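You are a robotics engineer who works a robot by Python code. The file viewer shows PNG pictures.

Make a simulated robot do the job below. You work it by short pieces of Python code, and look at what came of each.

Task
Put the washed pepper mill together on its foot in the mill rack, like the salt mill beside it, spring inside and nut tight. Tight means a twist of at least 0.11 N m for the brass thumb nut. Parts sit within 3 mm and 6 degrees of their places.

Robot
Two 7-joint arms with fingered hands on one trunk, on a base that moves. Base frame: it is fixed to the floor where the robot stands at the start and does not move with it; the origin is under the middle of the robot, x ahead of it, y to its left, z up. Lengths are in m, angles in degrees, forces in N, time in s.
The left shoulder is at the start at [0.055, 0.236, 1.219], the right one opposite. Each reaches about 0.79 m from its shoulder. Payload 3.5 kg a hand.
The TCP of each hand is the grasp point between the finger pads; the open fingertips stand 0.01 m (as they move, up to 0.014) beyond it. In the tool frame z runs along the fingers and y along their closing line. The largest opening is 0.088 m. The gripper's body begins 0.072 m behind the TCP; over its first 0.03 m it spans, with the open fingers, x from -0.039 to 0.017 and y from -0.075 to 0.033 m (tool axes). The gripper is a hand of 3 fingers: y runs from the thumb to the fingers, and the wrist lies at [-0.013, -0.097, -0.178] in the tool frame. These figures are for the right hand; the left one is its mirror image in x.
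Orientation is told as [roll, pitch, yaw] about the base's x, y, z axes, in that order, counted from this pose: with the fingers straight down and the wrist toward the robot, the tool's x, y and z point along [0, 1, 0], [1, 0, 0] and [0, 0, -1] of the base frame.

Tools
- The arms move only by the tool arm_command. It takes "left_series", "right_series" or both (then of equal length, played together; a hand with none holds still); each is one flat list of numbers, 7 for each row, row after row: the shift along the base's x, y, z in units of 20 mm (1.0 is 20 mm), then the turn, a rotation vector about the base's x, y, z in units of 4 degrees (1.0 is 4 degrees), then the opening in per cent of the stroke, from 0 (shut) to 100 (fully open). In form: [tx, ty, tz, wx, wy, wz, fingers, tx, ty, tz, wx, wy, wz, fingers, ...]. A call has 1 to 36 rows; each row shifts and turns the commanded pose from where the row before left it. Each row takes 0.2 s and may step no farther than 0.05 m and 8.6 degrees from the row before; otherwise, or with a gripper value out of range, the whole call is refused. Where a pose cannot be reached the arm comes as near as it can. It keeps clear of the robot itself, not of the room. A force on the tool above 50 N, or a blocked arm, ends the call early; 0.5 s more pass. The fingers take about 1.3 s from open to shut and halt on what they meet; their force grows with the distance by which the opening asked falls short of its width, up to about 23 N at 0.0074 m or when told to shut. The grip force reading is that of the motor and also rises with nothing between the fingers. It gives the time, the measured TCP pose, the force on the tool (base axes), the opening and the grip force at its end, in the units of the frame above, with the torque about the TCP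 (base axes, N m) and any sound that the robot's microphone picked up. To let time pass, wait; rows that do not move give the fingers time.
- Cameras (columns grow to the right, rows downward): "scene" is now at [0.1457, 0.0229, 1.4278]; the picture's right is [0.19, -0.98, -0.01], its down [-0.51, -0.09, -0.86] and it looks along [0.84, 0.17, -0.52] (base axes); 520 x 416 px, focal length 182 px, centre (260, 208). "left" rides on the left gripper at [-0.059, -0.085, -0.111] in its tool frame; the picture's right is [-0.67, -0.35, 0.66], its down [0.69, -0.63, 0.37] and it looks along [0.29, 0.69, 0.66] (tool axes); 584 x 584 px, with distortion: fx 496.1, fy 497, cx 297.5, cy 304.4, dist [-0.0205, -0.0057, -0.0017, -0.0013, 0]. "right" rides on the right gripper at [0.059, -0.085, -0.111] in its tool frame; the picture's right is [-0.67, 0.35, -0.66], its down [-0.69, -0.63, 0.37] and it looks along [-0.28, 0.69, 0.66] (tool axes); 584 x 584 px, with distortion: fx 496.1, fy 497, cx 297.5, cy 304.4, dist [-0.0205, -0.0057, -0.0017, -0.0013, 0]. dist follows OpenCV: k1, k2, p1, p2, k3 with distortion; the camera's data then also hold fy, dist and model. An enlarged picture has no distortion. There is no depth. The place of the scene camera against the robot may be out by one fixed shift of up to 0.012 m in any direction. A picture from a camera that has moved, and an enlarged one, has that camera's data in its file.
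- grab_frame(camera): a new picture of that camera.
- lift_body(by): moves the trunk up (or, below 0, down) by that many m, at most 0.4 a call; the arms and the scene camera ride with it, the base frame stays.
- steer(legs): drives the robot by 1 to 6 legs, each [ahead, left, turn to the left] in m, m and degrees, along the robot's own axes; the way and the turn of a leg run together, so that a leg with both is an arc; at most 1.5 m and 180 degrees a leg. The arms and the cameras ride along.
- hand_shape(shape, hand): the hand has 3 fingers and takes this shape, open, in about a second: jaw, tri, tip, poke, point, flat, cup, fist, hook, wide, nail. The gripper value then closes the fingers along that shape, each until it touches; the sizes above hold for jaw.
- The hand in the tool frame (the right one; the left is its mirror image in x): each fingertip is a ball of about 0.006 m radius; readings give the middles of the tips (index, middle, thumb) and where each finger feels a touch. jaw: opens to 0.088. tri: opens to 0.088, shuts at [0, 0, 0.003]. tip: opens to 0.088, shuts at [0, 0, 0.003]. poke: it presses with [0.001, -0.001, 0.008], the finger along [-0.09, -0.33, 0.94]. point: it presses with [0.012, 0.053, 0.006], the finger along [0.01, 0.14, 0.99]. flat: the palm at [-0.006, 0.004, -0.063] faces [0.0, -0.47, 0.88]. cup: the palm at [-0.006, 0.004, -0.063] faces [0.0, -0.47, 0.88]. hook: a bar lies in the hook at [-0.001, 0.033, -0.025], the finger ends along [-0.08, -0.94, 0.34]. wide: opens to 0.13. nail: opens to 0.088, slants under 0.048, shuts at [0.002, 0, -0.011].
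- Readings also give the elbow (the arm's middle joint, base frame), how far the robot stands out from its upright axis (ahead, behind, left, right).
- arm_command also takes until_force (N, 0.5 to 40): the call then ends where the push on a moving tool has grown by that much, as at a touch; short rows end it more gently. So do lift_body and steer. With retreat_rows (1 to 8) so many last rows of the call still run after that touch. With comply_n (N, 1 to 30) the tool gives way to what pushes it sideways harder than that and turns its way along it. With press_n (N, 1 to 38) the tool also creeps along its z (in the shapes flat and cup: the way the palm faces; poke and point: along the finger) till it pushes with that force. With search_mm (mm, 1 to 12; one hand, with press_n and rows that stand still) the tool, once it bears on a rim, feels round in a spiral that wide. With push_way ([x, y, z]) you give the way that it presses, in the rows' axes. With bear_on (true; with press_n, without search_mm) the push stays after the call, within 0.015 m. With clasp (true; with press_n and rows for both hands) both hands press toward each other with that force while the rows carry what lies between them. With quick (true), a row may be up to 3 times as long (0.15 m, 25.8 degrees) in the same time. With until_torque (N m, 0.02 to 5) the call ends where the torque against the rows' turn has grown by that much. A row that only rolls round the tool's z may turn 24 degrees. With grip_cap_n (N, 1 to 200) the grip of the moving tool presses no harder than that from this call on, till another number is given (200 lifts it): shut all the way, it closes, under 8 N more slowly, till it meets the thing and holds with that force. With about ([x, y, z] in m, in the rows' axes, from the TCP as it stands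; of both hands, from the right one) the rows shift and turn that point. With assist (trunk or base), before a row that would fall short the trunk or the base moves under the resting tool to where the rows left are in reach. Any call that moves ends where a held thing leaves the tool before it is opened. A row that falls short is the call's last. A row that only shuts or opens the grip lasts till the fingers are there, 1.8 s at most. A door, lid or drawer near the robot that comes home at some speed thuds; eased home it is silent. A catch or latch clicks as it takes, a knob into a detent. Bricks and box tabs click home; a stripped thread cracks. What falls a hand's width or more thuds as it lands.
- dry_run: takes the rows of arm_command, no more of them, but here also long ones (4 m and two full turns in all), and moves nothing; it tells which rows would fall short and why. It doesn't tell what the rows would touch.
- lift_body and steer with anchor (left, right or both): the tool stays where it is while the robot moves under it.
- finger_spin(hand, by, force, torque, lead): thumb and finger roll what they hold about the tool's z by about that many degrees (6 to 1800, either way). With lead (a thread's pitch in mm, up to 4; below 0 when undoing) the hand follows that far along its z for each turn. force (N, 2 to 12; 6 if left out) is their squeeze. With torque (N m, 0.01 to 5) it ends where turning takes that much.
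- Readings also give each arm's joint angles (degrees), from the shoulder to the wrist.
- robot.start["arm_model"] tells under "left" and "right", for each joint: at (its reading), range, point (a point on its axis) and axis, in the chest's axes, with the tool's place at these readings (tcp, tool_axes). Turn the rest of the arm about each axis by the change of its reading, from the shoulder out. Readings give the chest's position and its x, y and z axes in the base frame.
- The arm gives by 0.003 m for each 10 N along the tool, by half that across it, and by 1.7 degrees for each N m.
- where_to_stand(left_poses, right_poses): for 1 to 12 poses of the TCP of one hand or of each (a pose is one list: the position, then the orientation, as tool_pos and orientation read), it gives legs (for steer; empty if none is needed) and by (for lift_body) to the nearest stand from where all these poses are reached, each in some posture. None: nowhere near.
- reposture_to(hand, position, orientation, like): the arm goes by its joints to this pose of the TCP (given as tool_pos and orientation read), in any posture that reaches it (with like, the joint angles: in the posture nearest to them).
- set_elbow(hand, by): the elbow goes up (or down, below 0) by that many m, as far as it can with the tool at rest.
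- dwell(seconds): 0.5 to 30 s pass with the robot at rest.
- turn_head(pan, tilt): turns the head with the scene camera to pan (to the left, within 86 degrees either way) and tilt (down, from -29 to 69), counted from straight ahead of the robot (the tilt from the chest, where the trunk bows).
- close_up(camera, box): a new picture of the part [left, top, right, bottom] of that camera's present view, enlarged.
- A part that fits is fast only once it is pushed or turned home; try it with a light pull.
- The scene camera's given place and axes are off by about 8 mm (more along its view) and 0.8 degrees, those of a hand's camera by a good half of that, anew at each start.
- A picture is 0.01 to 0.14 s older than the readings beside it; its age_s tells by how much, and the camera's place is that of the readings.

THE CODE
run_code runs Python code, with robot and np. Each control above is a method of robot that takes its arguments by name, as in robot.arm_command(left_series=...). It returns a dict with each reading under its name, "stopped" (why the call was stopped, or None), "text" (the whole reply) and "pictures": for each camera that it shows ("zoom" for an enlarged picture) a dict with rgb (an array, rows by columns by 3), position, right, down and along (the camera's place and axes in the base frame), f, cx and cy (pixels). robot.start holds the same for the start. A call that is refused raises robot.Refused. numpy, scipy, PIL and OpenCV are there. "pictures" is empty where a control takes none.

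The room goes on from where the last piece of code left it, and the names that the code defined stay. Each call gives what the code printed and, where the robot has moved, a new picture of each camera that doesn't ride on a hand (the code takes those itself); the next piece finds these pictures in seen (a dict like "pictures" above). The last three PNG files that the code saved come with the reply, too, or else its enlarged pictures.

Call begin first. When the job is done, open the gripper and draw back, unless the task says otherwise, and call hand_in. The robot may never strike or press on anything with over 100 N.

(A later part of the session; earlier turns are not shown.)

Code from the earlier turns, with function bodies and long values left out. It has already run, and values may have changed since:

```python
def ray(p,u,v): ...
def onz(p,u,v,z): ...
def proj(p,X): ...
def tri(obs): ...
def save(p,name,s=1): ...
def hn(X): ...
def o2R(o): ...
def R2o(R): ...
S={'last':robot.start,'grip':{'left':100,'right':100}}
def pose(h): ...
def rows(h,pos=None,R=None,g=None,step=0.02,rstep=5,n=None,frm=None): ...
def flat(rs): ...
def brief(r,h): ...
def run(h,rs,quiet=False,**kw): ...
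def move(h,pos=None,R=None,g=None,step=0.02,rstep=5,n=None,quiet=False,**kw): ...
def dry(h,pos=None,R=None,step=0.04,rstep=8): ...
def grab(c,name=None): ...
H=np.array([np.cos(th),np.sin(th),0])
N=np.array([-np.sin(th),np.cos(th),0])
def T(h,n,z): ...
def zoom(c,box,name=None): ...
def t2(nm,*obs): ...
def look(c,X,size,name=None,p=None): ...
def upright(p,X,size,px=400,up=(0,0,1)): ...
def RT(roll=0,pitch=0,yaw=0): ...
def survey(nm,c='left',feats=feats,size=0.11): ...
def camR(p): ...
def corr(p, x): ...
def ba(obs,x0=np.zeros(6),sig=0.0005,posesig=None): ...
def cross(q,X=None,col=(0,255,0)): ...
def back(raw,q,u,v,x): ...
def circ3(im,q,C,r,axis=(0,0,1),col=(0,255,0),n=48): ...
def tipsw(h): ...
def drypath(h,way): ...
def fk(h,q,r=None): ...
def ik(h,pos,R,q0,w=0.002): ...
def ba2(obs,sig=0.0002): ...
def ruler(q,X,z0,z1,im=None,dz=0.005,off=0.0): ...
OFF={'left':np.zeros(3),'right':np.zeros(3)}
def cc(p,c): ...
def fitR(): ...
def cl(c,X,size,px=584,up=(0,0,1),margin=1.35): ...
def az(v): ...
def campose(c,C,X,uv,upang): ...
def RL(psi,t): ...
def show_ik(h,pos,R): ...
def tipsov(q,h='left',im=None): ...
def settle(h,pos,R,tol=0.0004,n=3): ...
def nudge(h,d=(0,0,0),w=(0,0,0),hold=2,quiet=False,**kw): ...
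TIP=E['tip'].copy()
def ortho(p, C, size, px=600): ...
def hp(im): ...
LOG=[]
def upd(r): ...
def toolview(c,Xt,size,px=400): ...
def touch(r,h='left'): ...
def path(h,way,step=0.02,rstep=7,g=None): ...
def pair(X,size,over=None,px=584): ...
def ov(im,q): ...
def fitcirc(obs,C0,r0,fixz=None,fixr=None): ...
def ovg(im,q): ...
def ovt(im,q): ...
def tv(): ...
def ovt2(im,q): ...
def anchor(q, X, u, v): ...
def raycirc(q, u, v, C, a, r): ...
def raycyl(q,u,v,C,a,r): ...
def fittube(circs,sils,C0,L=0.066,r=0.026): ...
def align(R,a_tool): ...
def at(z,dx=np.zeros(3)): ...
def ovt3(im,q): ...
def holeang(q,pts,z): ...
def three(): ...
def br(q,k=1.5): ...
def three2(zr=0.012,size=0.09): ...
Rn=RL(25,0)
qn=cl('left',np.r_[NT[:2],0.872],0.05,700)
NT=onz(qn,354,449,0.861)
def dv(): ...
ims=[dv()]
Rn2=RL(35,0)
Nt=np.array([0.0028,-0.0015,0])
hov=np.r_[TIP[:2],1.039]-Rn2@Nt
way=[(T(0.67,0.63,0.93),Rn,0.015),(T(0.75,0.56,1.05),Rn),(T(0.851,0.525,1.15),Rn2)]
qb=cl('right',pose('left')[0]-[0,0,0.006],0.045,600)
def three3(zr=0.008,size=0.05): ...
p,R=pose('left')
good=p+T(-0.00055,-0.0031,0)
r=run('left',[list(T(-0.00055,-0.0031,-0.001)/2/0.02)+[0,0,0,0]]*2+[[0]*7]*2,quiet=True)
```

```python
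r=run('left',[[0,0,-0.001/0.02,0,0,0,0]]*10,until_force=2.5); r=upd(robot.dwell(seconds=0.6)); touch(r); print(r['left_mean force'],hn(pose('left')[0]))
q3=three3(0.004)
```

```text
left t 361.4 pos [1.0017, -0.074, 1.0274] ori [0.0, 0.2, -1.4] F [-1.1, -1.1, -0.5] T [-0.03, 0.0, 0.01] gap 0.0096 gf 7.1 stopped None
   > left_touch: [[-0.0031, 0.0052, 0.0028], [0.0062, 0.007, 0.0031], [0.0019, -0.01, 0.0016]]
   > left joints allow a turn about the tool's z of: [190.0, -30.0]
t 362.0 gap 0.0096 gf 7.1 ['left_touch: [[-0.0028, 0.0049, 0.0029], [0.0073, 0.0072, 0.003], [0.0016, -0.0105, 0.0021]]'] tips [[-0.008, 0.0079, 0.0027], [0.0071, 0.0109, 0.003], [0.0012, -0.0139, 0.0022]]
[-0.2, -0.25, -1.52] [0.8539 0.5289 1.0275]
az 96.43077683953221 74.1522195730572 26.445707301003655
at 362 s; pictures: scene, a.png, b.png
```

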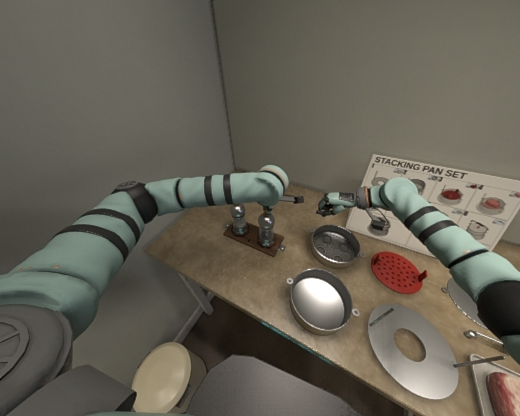

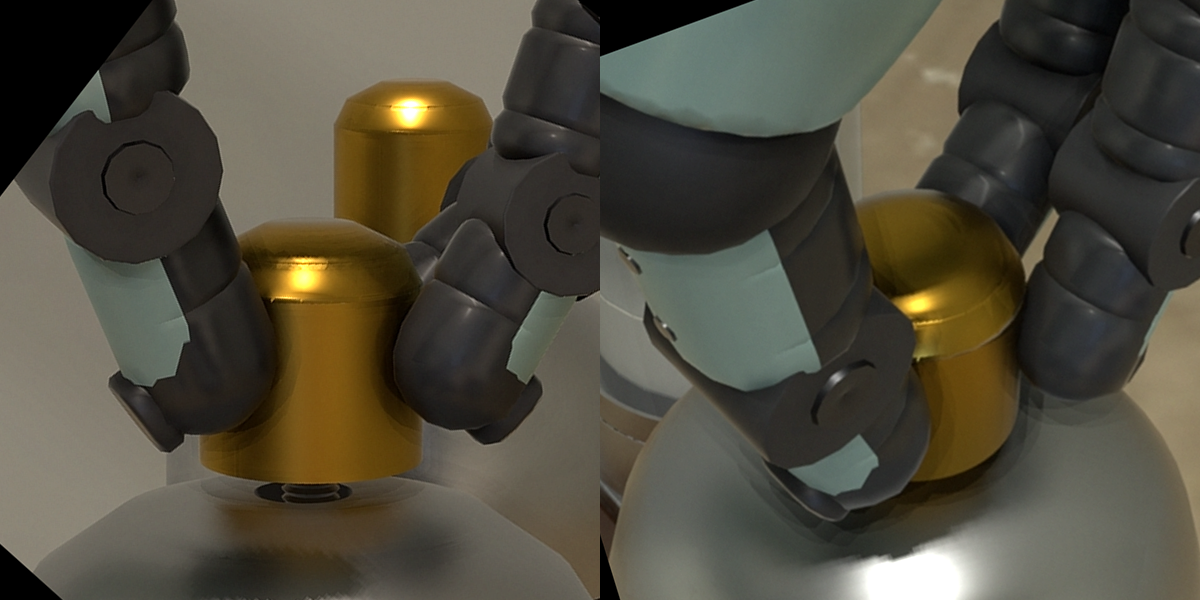

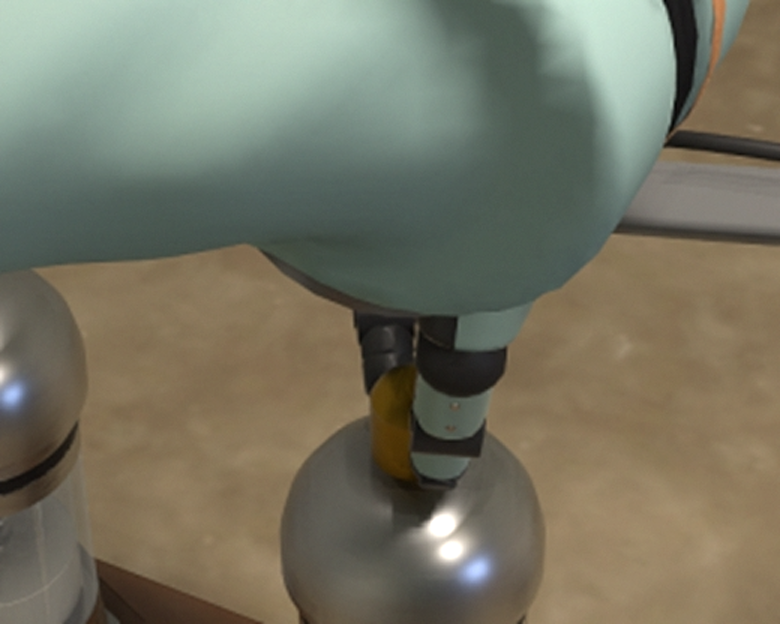

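```python
for i in range(3):
    r=run('left',[[0,0,-0.0006/0.02,0,0,0,0]]*2+[[0]*7]*4,until_force=3,quiet=True); print(r['stopped'],r.get('left_mean force'),hn(pose('left')[0])); touch(r)
    if r['stopped'] or r.get('left_mean force',[0,0,0])[2]>1: break
q3=three3(0.004)
```

```text
None [-0.2, -0.01, 0.19] [0.8542 0.5289 1.0269]
t 363.4 gap 0.0112 gf 7.5 ['left_touch: [[-0.0028, 0.005, 0.0037], [0.0073, 0.0067, 0.0034], [0.0017, -0.0094, 0.0019]]'] tips [[-0.0068, 0.0068, 0.0035], [0.0071, 0.0109, 0.003], [0.0004, -0.014, 0.0019]]
stopped in row 3 (left hand): the force on the tool changed by as much as was asked; the commanded pose now lies on the row's line, as far along as the tool got None [0.8528 0.53   1.0263]
t 364.6 gap 0.0118 gf 7.1 ['left_touch: [[-0.0035, 0.0051, 0.0028], [0.0062, 0.0078, 0.0027], [0.0027, -0.0091, 0.0017]]'] tips [[-0.0068, 0.0068, 0.0035], [0.0071, 0.0109, 0.003], [0.0004, -0.014, 0.0019]]
az 96.3938810965293 74.55679162419757 26.42869957147007
at 365 s; pictures: scene, a.png, b.png
```

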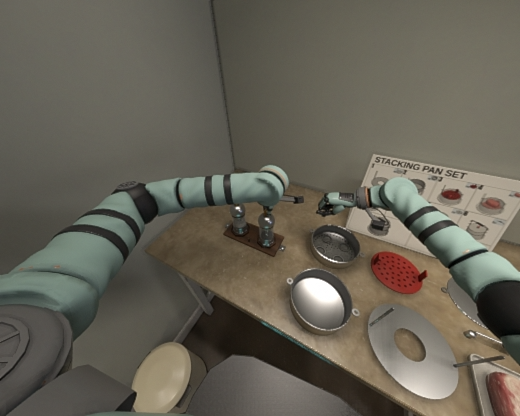

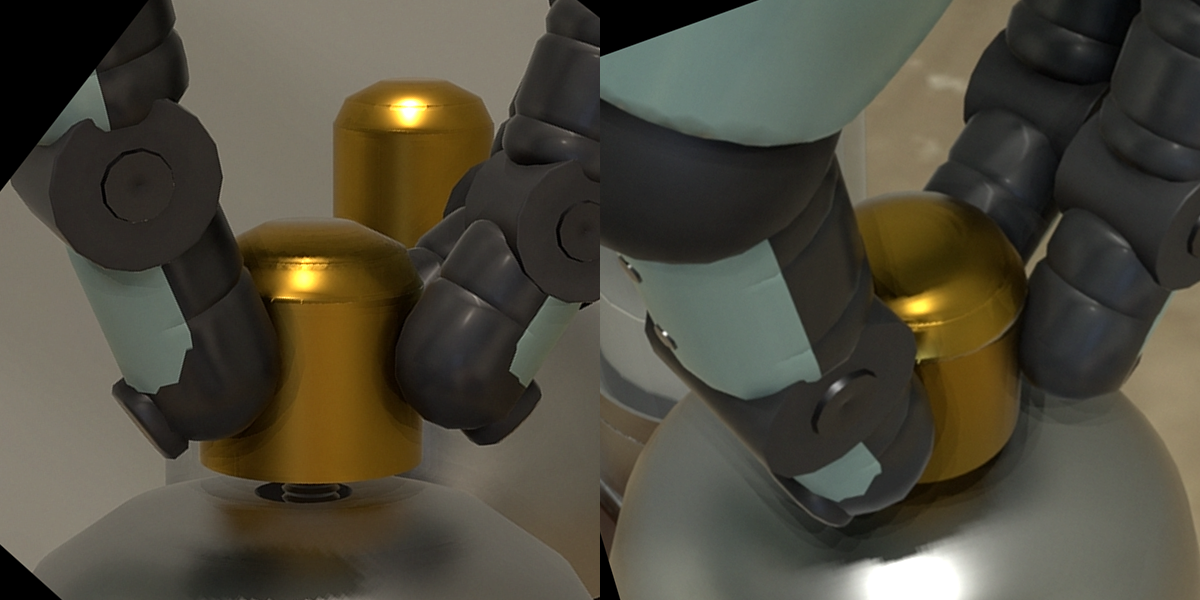

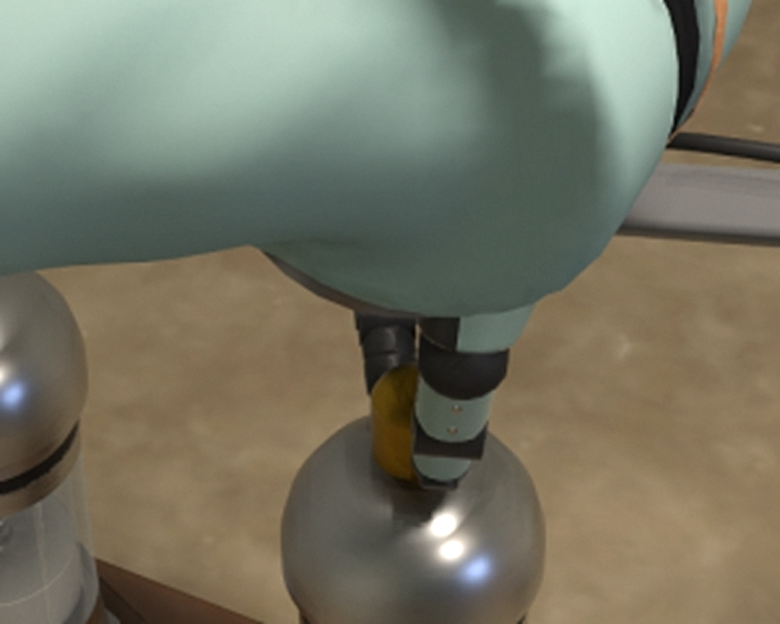

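```python
r=run('left',[[0]*6+[38]]*2,quiet=True); p,R=pose('left'); NA=T(0.8506,0.531,1.0275)
r=move('left',NA+[0,0,0.045],RL(25,0),step=0.01,until_force=5,quiet=True); print(r['stopped'])
upd(robot.hand_shape(shape='tip',hand='left')); r=run('left',[[0]*6+[33]]*3,quiet=True)
q0=cl('right',TIP,0.05,600); save(br(q0,1.3),'c.png')
r=move('left',NA,RL(25,0),step=0.005,until_force=3); r=upd(robot.dwell(seconds=0.6)); print(hn(pose('left')[0]-NA)*1e3,r['left_fingertips'])
q3=three3(0.004,0.06)
```

```text
None
left t 373.7 pos [0.999, -0.0721, 1.0276] ori [-0.1, 0.1, -11.2] F [0.4, -0.1, 0.9] T [0.02, 0.03, -0.01] gap 0.0305 gf 0.0 stopped None
   > left joints allow a turn about the tool's z of: [170.0, -40.0]
[-0.1303 -1.9709  0.1   ] [[-0.0006, 0.0214, 0.0027], [0.0067, -0.0034, -0.0389], [-0.0005, -0.021, 0.0017]]
az 96.42098062973794 63.32619290596366 26.42437462979697
at 374 s; pictures: scene, c.png, a.png, b.png
```

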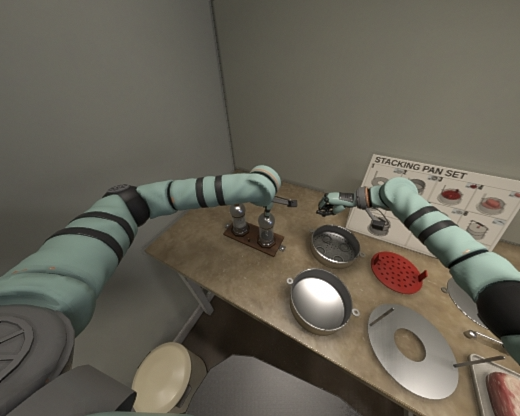

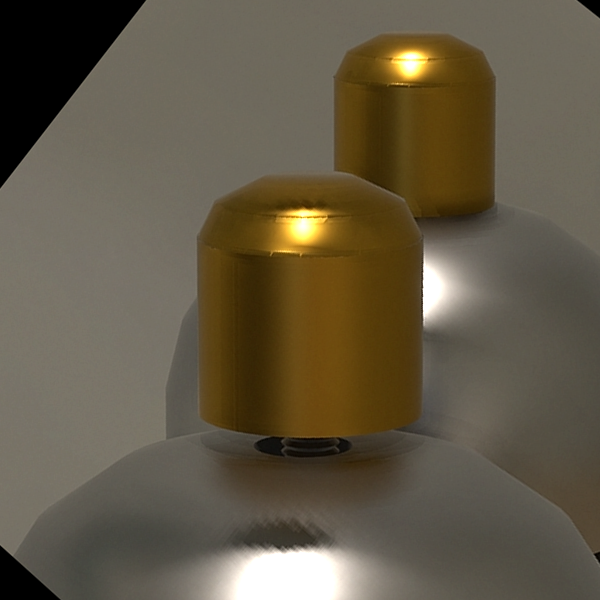

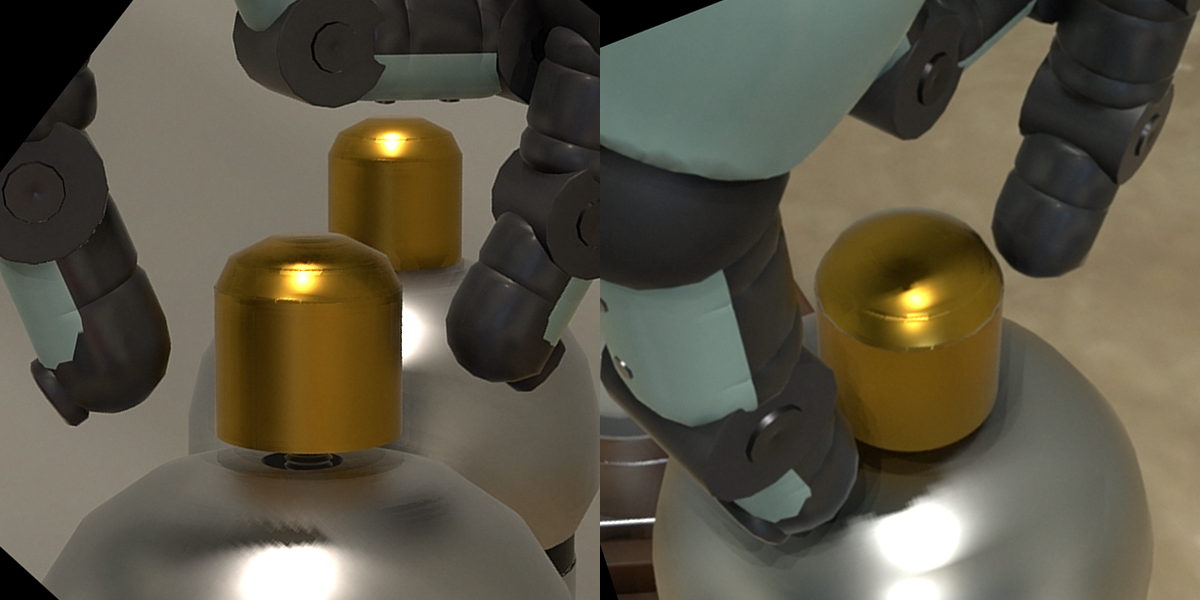

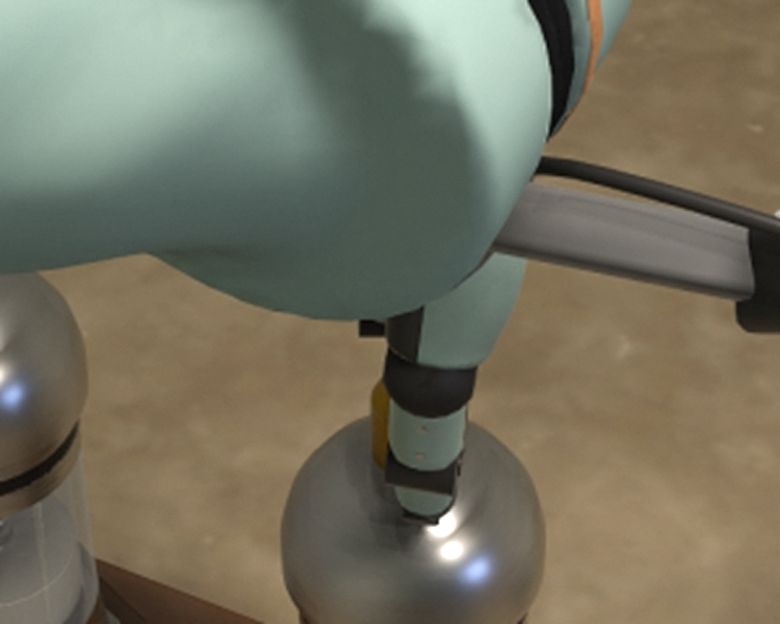

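```python
nudge('left',T(0,0.002,0))
def nutview(): return br(cl('right',TIP+[0,0,-0.002],0.04,560),1.4)
ims=[nutview()]
r=upd(robot.finger_spin(hand='left',by=360,force=6,torque=0.06,lead=0.8)); brief(r,'left'); print(hn(pose('left')[0]))
ims.append(nutview()); save(np.hstack(ims),'a.png')
```

```text
asked [-0.  2.  0.] went [-0.2857  2.2646 -0.2   ] rot [0. 0. 0.] at [0.8502 0.5313 1.0274] None
left t 400.6 pos [1.0, -0.0699, 1.027] ori [-0.1, 0.1, -11.2] F [-0.5, -0.9, -0.6] T [0.01, 0.0, -0.01] gap 0.0246 gf 0.0 stopped None
   > fingers rolled: 358.0
   > strokes: 11
[0.8501 0.5312 1.027 ]
at 401 s; pictures: scene, a.png
```

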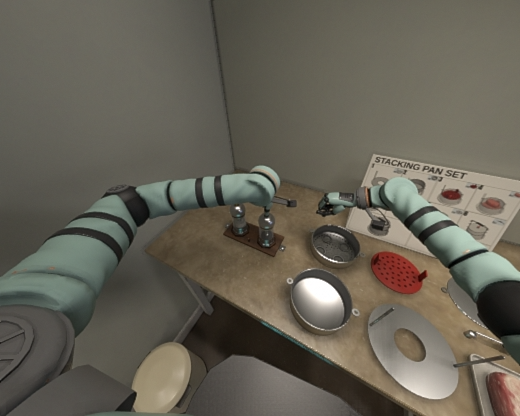

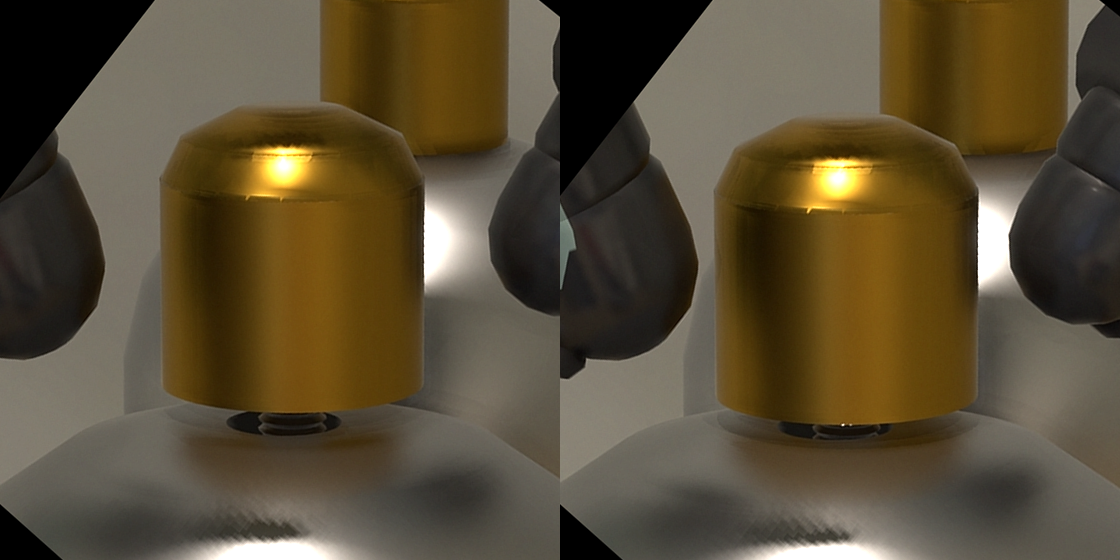

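```python
ims=[nutview()]
r=upd(robot.finger_spin(hand='left',by=900,force=6,torque=0.06,lead=0.8)); brief(r,'left'); print(hn(pose('left')[0]))
ims.append(nutview()); save(np.hstack(ims),'a.png')
save(br(cl('right',np.r_[TIP[:2],0.95],0.18,700),1.2),'b.png')
```

```text
left t 452.6 pos [1.0011, -0.0697, 1.0243] ori [-0.1, 0.1, -11.2] F [0.0, -0.2, 0.4] T [0.01, -0.05, -0.02] gap 0.0193 gf 0.0 stopped None
   > fingers rolled: 901.0
   > strokes: 25
[0.8509 0.532  1.0243]
at 453 s; pictures: scene, a.png, b.png
```

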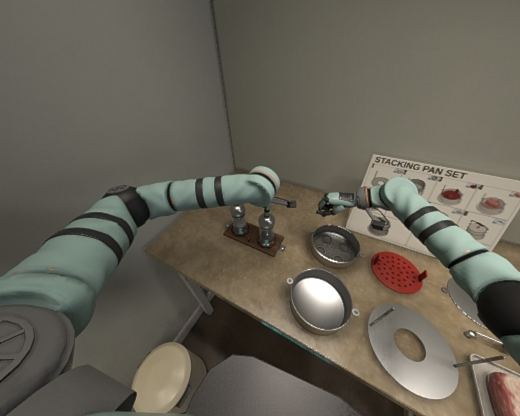

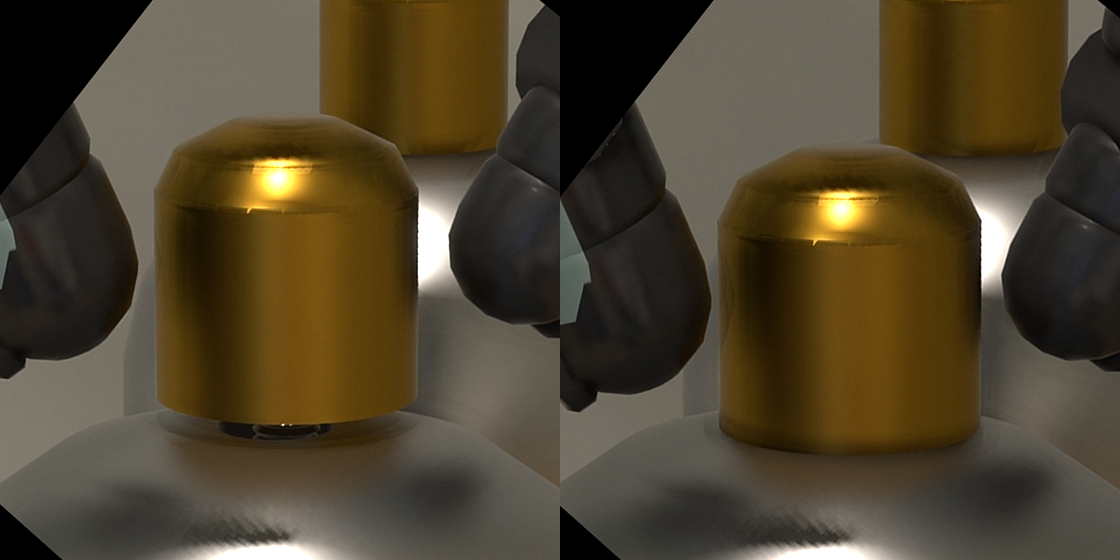

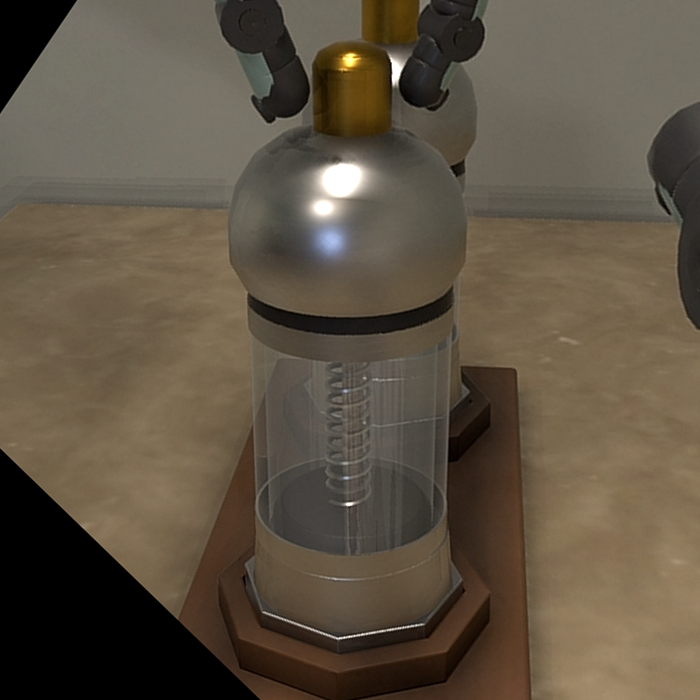

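```python
ims=[nutview()]
r=upd(robot.finger_spin(hand='left',by=360,force=10,torque=0.14,lead=0.8)); brief(r,'left'); print(hn(pose('left')[0]))
ims.append(nutview()); save(np.hstack(ims),'a.png')
save(br(cl('right',np.r_[TIP[:2],0.95],0.18,700),1.2),'b.png')
```

```text
left t 518.9 pos [1.0007, -0.0701, 1.0239] ori [0.1, 0.0, 9.1] F [-0.1, 0.9, -0.1] T [-0.01, -0.01, 0.0] gap 0.0327 gf 0.1 stopped it turns too hard, or the strokes slip, at about 0.10 N m
   > fingers rolled: 353.0
   > strokes: 9
   > stopped: it turns too hard, or the strokes slip, at about 0.10 N m
[0.8508 0.5315 1.0239]
at 519 s; pictures: scene, a.png, b.png
```

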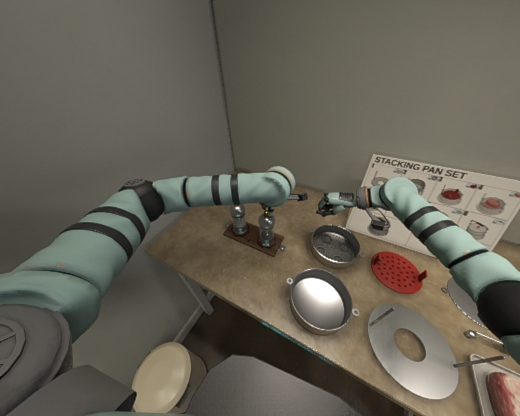

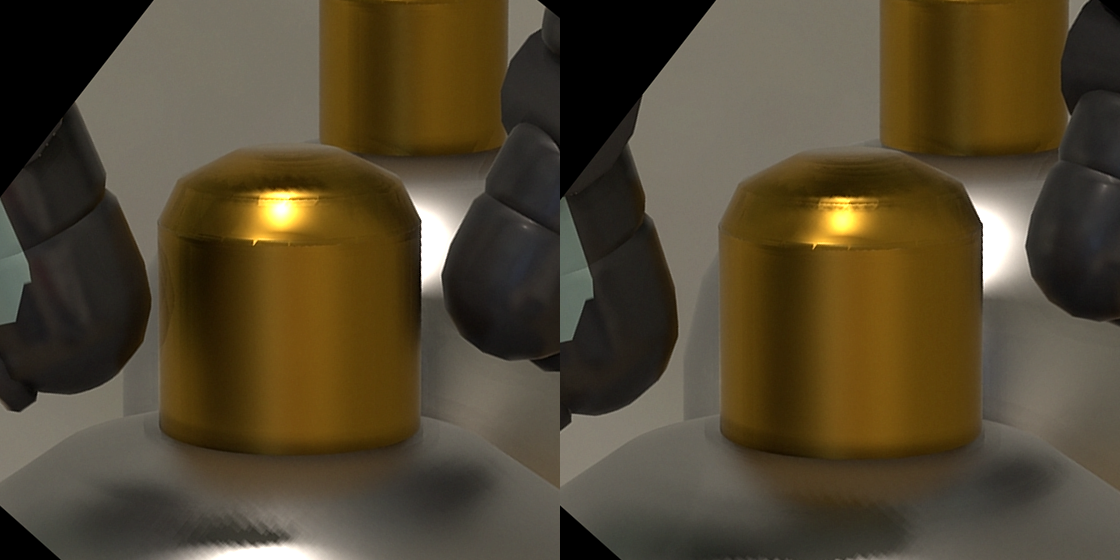

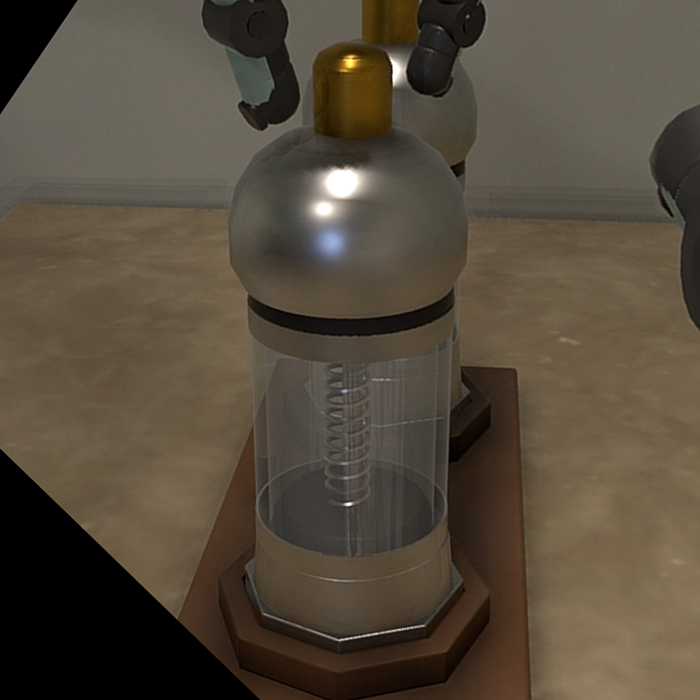

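```python
S['grip']['left']=38; NA=T(0.8506,0.5315,1.0245); Rw0=RL(50,0)
r=move('left',NA+[0,0,0.045],Rw0,step=0.01,until_force=5,quiet=True); print(r['stopped'])
upd(robot.hand_shape(shape='tri',hand='left')); r=run('left',[[0]*6+[33]]*3,quiet=True)
r=move('left',NA,Rw0,step=0.005,until_force=3,quiet=True); print(r['stopped'],hn(pose('left')[0]-NA)*1e3)
p=pose('left')[0]
if np.linalg.norm((p-NA)[:2])>0.001: nudge('left',(NA-p)*[0.8,0.8,0])
def tq(n=8):
    ts=[];fs=[]
    for i in range(n):
        r=upd(robot.dwell(seconds=0.5)); ts.append(r['left_wrist_torque']); fs.append(r['left_mean force'])
    ts=np.array(ts); print('Tz %.3f +- %.3f'%(ts[:,2].mean(),ts[:,2].std()/np.sqrt(n)),'first/last half %.3f %.3f'%(ts[:n//2,2].mean(),ts[n//2:,2].mean()),'F',np.round(np.mean(fs,0),1),'yaw',r['left_orientation'][2],'gf',r['left_grasp_force']); return ts[:,2].mean()
t0=tq(12)
r=run('left',[[0]*6+[0]]*3,grip_cap_n=200); r=upd(robot.dwell(seconds=0.8)); touch(r); tq(8)
q3=three3(0.0,0.06)
```

```text
None
None [ 0.4291 -1.1992  1.6   ]
asked [-0.3433  0.9594 -0.    ] went [-0.1757  1.6029  0.5   ] rot [ 0.  -0.  -0.1] at [0.8509 0.5319 1.0266] None
Tz 0.001 +- 0.003 first/last half -0.003 0.005 F [ 0.1  0.1 -0. ] yaw 13.9 gf 0.1
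left t 534.8 pos [1.0013, -0.0703, 1.0256] ori [0.0, -0.1, 13.8] F [-0.4, 0.0, -1.3] T [0.05, -0.07, 0.01] gap 0.0119 gf 18.0 stopped None
   > left_touch: [[-0.0049, 0.006, 0.0016], [0.0058, 0.0085, 0.0031], [0.0006, -0.0105, 0.0006]]
   > left joints allow a turn about the tool's z of: [200.0, -10.0]
t 535.6 gap 0.0115 gf 20.4 ['left_touch: [[-0.0048, 0.0064, 0.0031], [0.0057, 0.0078, 0.0041], [0.0014, -0.0082, -0.0001]]'] tips [[-0.007, 0.0092, 0.0031], [0.0086, 0.0096, 0.0025], [0.0005, -0.012, 0.0025]]
Tz 0.031 +- 0.004 first/last half 0.025 0.037 F [0.7 0.  0.1] yaw 13.9 gf 16.1
az 96.4847897519521 87.14342298660209 26.514135138576155
at 540 s; pictures: scene, a.png, b.png
```

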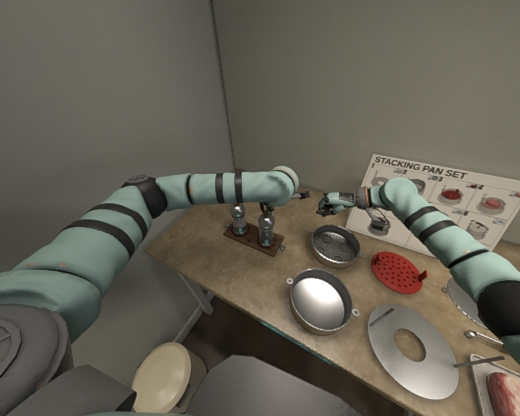

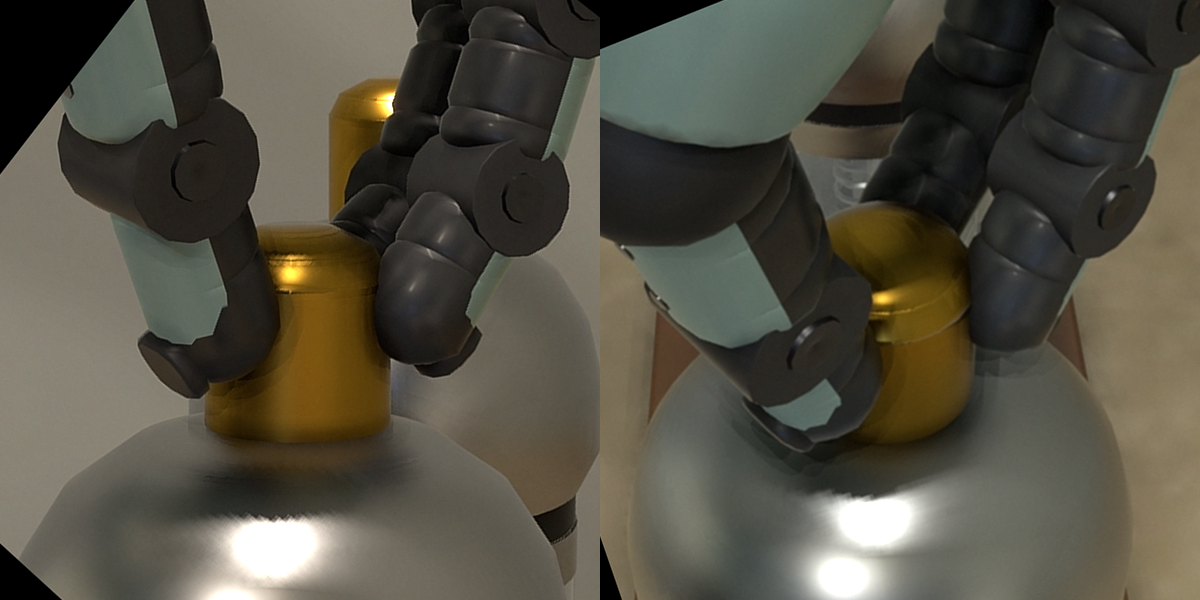

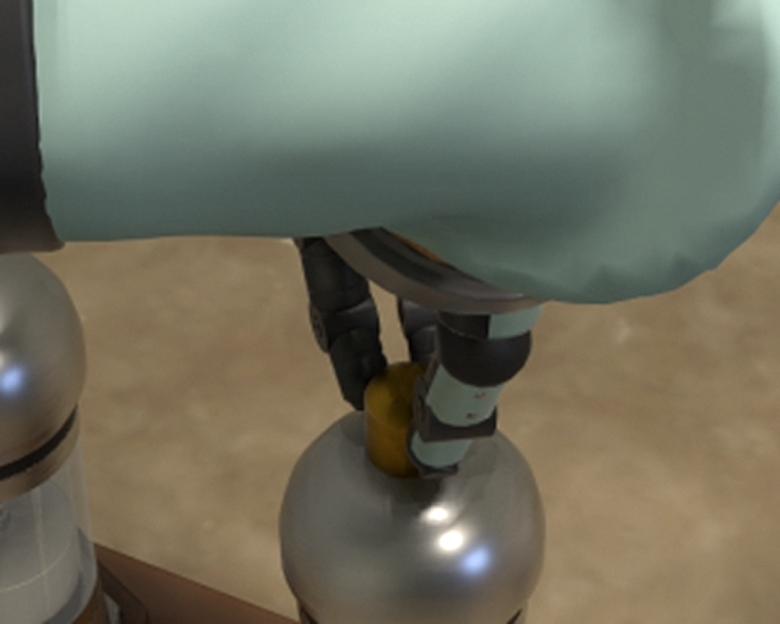

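```python
for i in range(6):
    r=run('left',[[0,0,0,0,0,-1,0]]*2,quiet=True); print('step',i,r['stopped'],'T',r['left_wrist_torque']); t=tq(6); touch(S['last'])
    if t>0.145 or r['stopped']: break
q3=three3(0.0,0.06)
```

```text
step 0 None T [-0.03, -0.02, 0.02]
Tz 0.025 +- 0.011 first/last half 0.007 0.043 F [ 0.4 -0.2 -0. ] yaw 6.4 gf 16.1
t 543.7 gap 0.0107 gf 16.1 ['left_touch: [[-0.0056, 0.0054, 0.0031], [0.0074, 0.0073, 0.0028], [0.001, -0.0097, 0.0008]]'] tips [[-0.0083, 0.0085, 0.0032], [0.0081, 0.0106, 0.0031], [-0.0003, -0.0128, 0.0018]]
step 1 None T [0.01, -0.07, 0.08]
Tz 0.112 +- 0.009 first/last half 0.120 0.103 F [ 0.7 -0.3  0. ] yaw -1.9 gf 22.8
t 547.6 gap 0.0092 gf 22.8 ['left_touch: [[-0.0037, 0.0052, 0.0018], [0.004, 0.0092, 0.0028], [0.0012, -0.0089, 0.0012]]'] tips [[-0.0067, 0.0065, 0.002], [0.0049, 0.0108, 0.0034], [-0.0003, -0.0119, 0.0026]]
step 2 stopped in row 2 (left hand): the held thing left the tool; the commanded pose is now the measured one T [0.02, 0.0, 0.03]
Tz -0.008 +- 0.009 first/last half -0.023 0.007 F [ 0.1 -0.5  0.1] yaw -9.5 gf 23.0
t 552.4 gap 0.0 gf 23.0 [] tips [[-0.008, -0.0001, 0.0029], [0.0075, -0.0002, 0.0017], [-0.0014, 0.0025, 0.0012]]
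az 96.43072437093372 64.778030435573 26.454338743614176
at 553 s; pictures: scene, a.png, b.png
```

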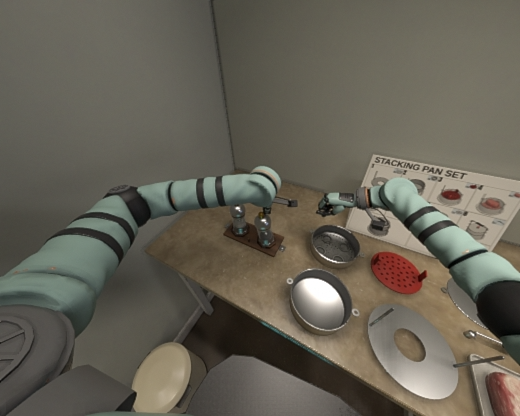

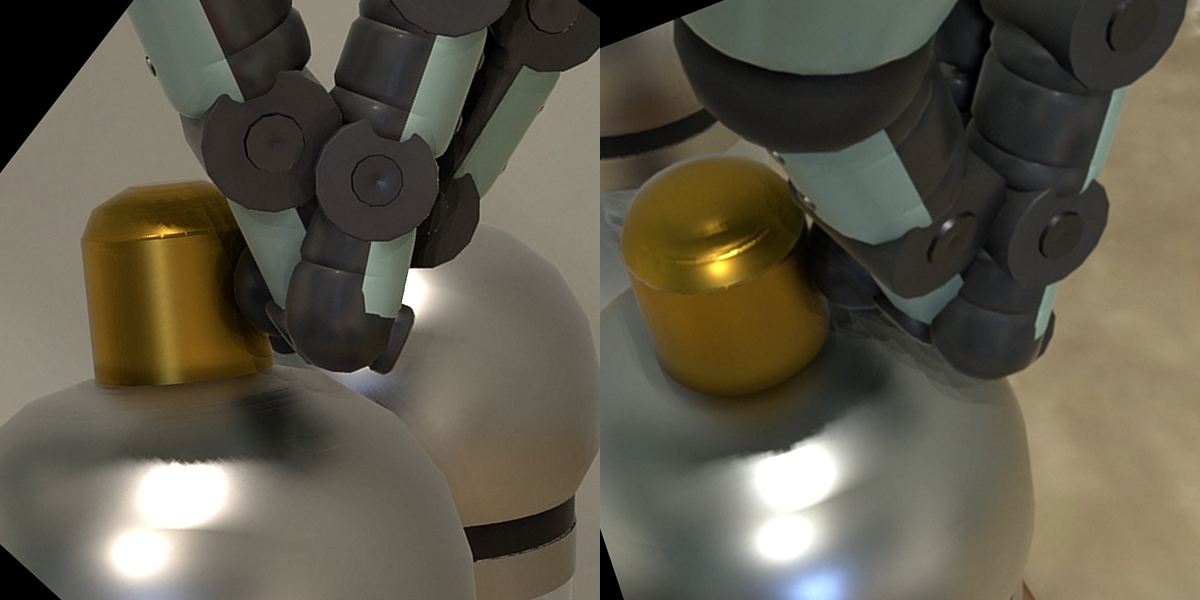

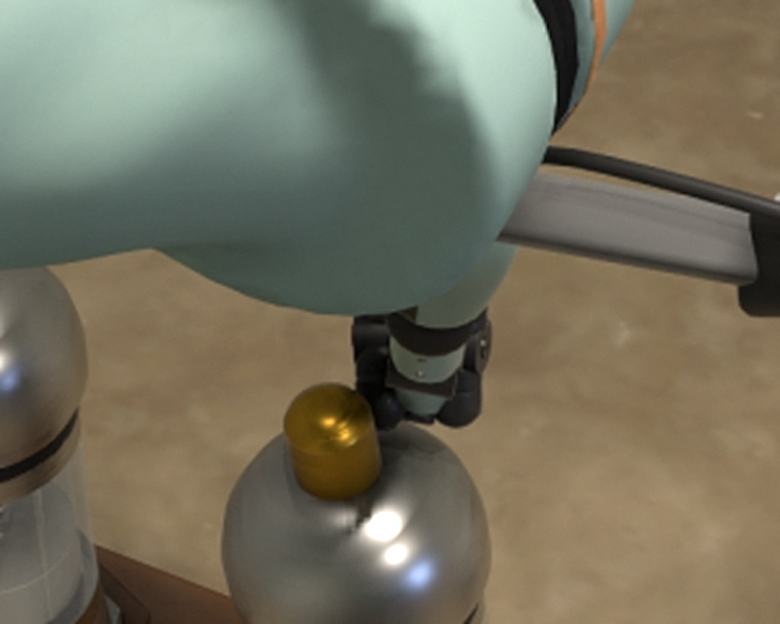

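```python
print([l for t in LOG[-12:] for l in t.split('\n') if l.startswith('heard')])
qa=cl('right',np.r_[TIP[:2],0.95],0.19,760); qb=cl('right',np.r_[TIP[:2],0.885],0.10,760)
save(np.hstack([br(qa,1.3),br(qb,1.5)]),'a.png')
ps=grab('scene'); u,v=proj(ps,np.r_[TIP[:2],0.94]); save(br(zoom('scene',[u-45,v-34,u+35,v+30]),1.3),'b.png',2)
```

```text
[]
at 557 s; pictures: a.png, b.png
```

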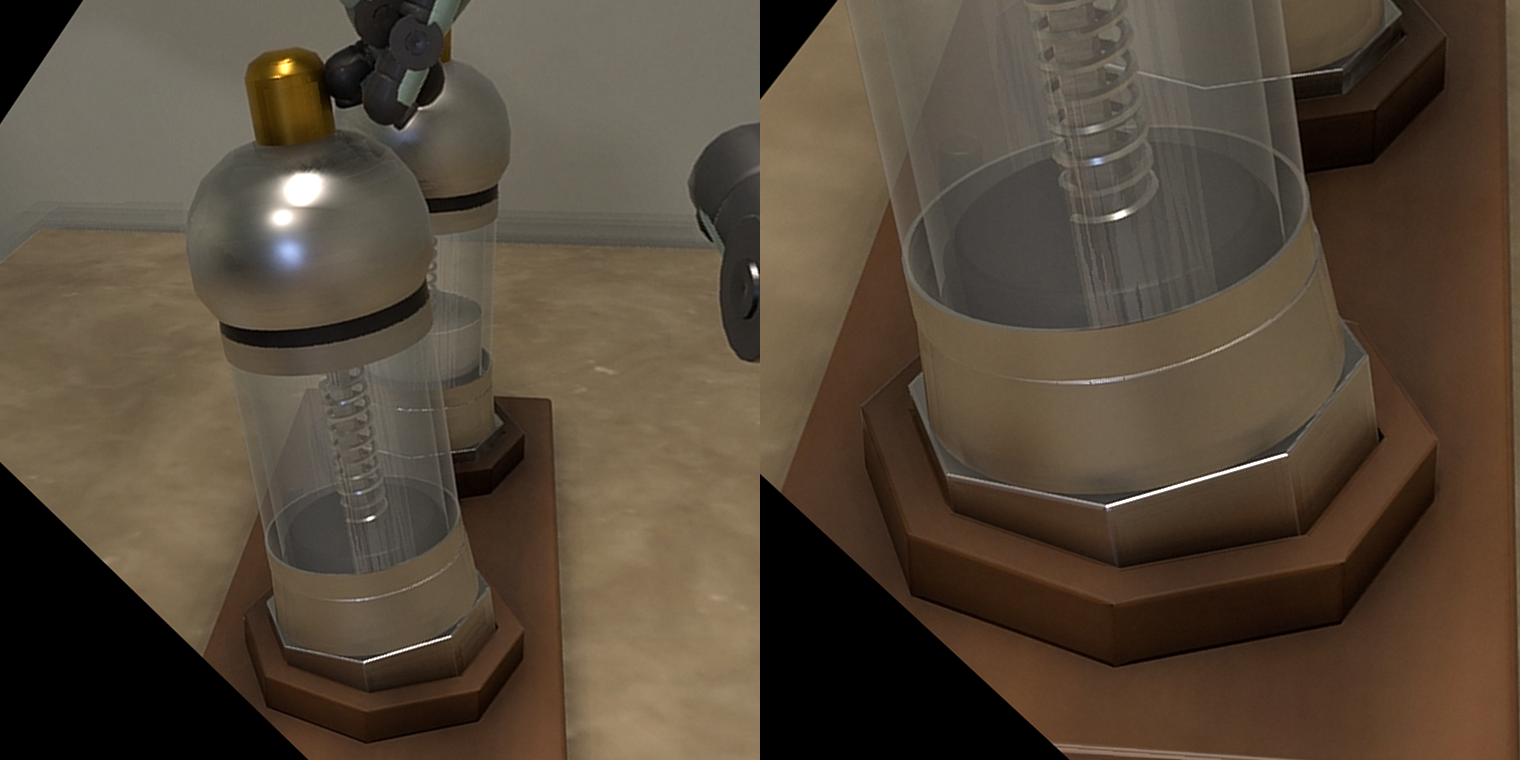

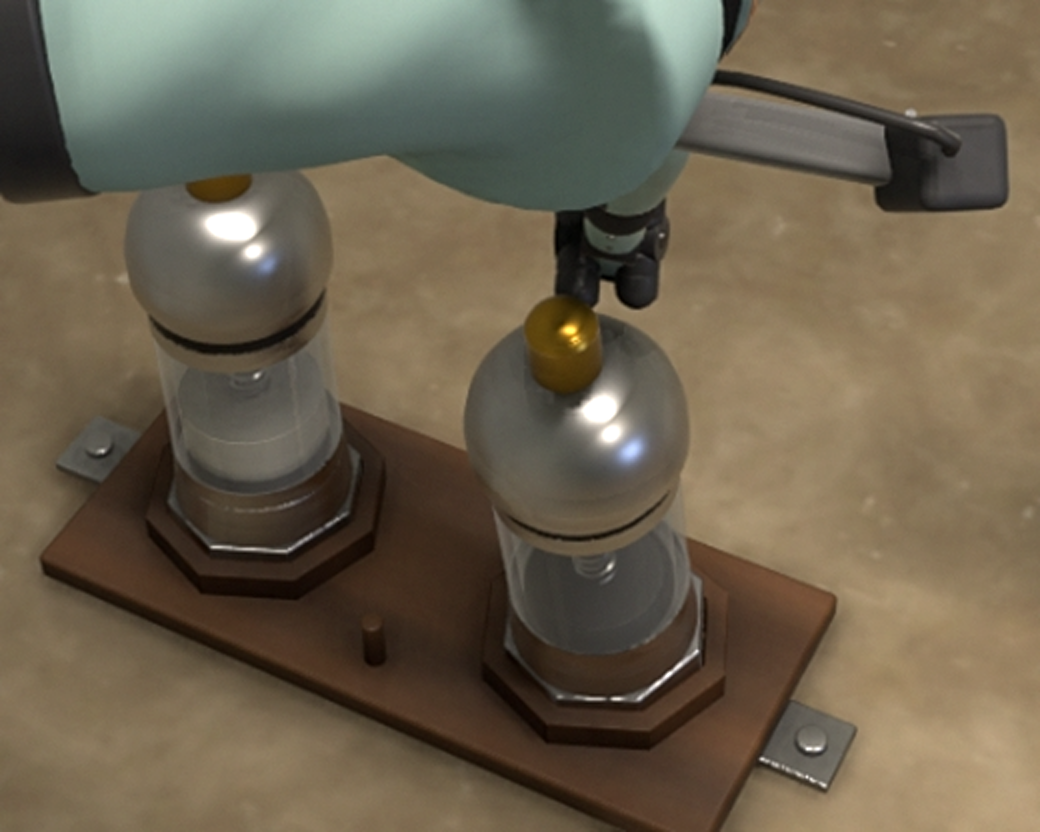

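```python
d=T(0.77,-0.64,0.1)
r=run('left',[list(d*0.0015/0.02)+[0,0,0,0]]*8+[[0]*7]*2,until_force=4); ims=[br(cl('right',np.r_[TIP[:2],0.95],0.19,560),1.3)]
r=run('left',[list(d*0.0015/0.02)+[0,0,0,0]]*10+[[0]*7]*2,until_force=4); ims.append(br(cl('right',np.r_[TIP[:2],0.95],0.19,560),1.3))
save(np.hstack(ims),'a.png')
```

```text
left t 560.9 pos [1.0045, -0.0818, 1.0285] ori [-0.2, -0.3, -9.5] F [0.5, 0.4, -1.0] T [0.05, -0.01, 0.01] gap 0.0 gf 22.9 stopped None
   > left joints allow a turn about the tool's z of: [170.0, -40.0]
left t 564.1 pos [1.0078, -0.0966, 1.031] ori [-0.2, -0.3, -9.5] F [0.6, 0.7, 0.4] T [-0.01, 0.0, 0.03] gap 0.0 gf 22.8 stopped None
   > left joints allow a turn about the tool's z of: [160.0, -40.0]
at 564 s; pictures: scene, a.png
```

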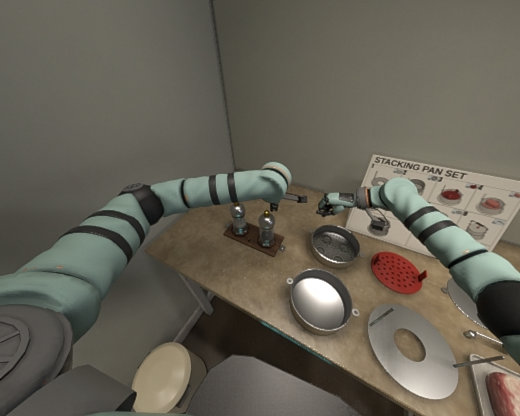

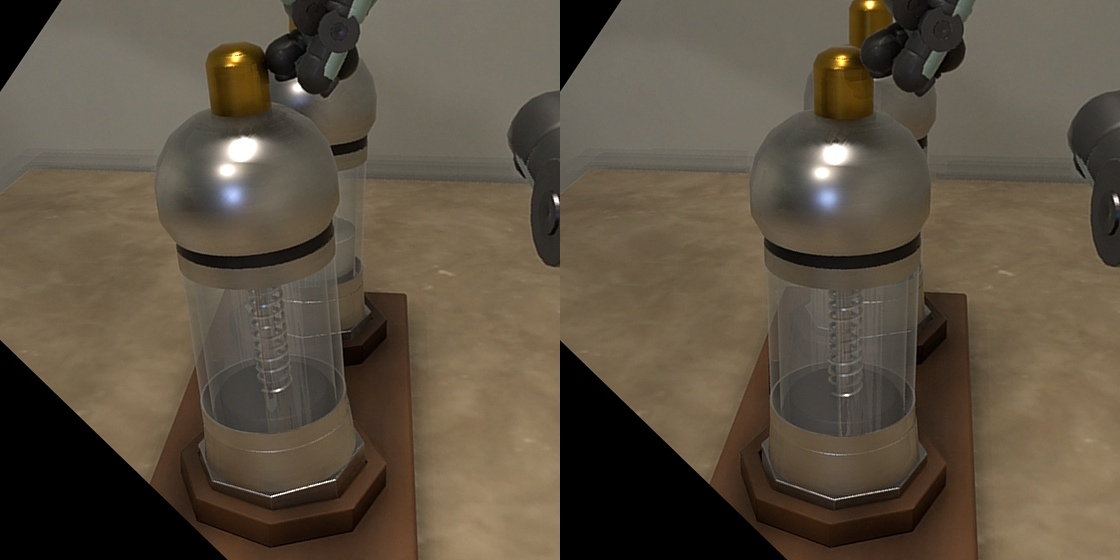

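```python
p,R=pose('left'); move('left',p+T(0.004,-0.003,0.05),step=0.01,quiet=True)
run('left',[[0]*6+[35]]*2,quiet=True,grip_cap_n=200)
Rl0=RL(-30,0); move('left',NA+[0,0,0.08],Rl0,rstep=7); print(S['last']['left_joint angles'],hn(np.array(S['last']['left_elbow'])))
def RR(phi,t):
    f=np.cos(np.radians(phi))*H+np.sin(np.radians(phi))*N; y=np.sin(np.radians(phi))*H-np.cos(np.radians(phi))*N
    z=np.cos(np.radians(t))*f-np.sin(np.radians(t))*np.array([0,0,1.]); return np.column_stack([np.cross(y,z),y,z])
MR=np.r_[TIP[:2],0.948]-OFF['right']
for phi in (90,105,120): show_ik('right',MR,RR(phi,25))
Rr=RR(105,25); print(Rr[:,0])
drypath('right',[(MR-0.13*Rr[:,2]+[0,0,0.02],Rr),(MR-0.07*Rr[:,2],Rr),(MR,Rr)])
save(br(cl('right',np.r_[TIP[:2],0.95],0.19,700),1.3),'a.png')
```

```text
left t 575.9 pos [1.002, -0.0702, 1.1049] ori [0.0, -0.2, -66.3] F [0.1, 0.8, 0.3] T [-0.02, 0.01, 0.0] gap 0.0128 gf 0.0 stopped None
   > left joints allow a turn about the tool's z of: [90.0, -140.0]
[60.3, 57.7, -42.3, 101.9, 96.2, -81.5, 36.7] [0.5448 0.7594 1.2146]
[0.8469 0.5314 0.9495] [ 53.  10. -68.  70. 161.  30. -46.] 0.0 elbow [0.6534 0.101  1.073 ] wrist [0.75   0.3649 1.0132]
[0.8469 0.5314 0.9495] [ 63.  14. -80.  62. 161.   6. -21.] 0.0 elbow [0.6849 0.1024 1.1182] wrist [0.7964 0.3455 1.0131]
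[0.8469 0.5314 0.9495] [ 61.   7. -66.  44. 146. -27.  -6.] 0.0 elbow [0.6732 0.1306 1.1095] wrist [0.8463 0.3387 1.0131]
[0.1515 0.3945 0.9063]
[5, 6, 7] every row is in reach
right
at 577 s; pictures: scene, a.png
```

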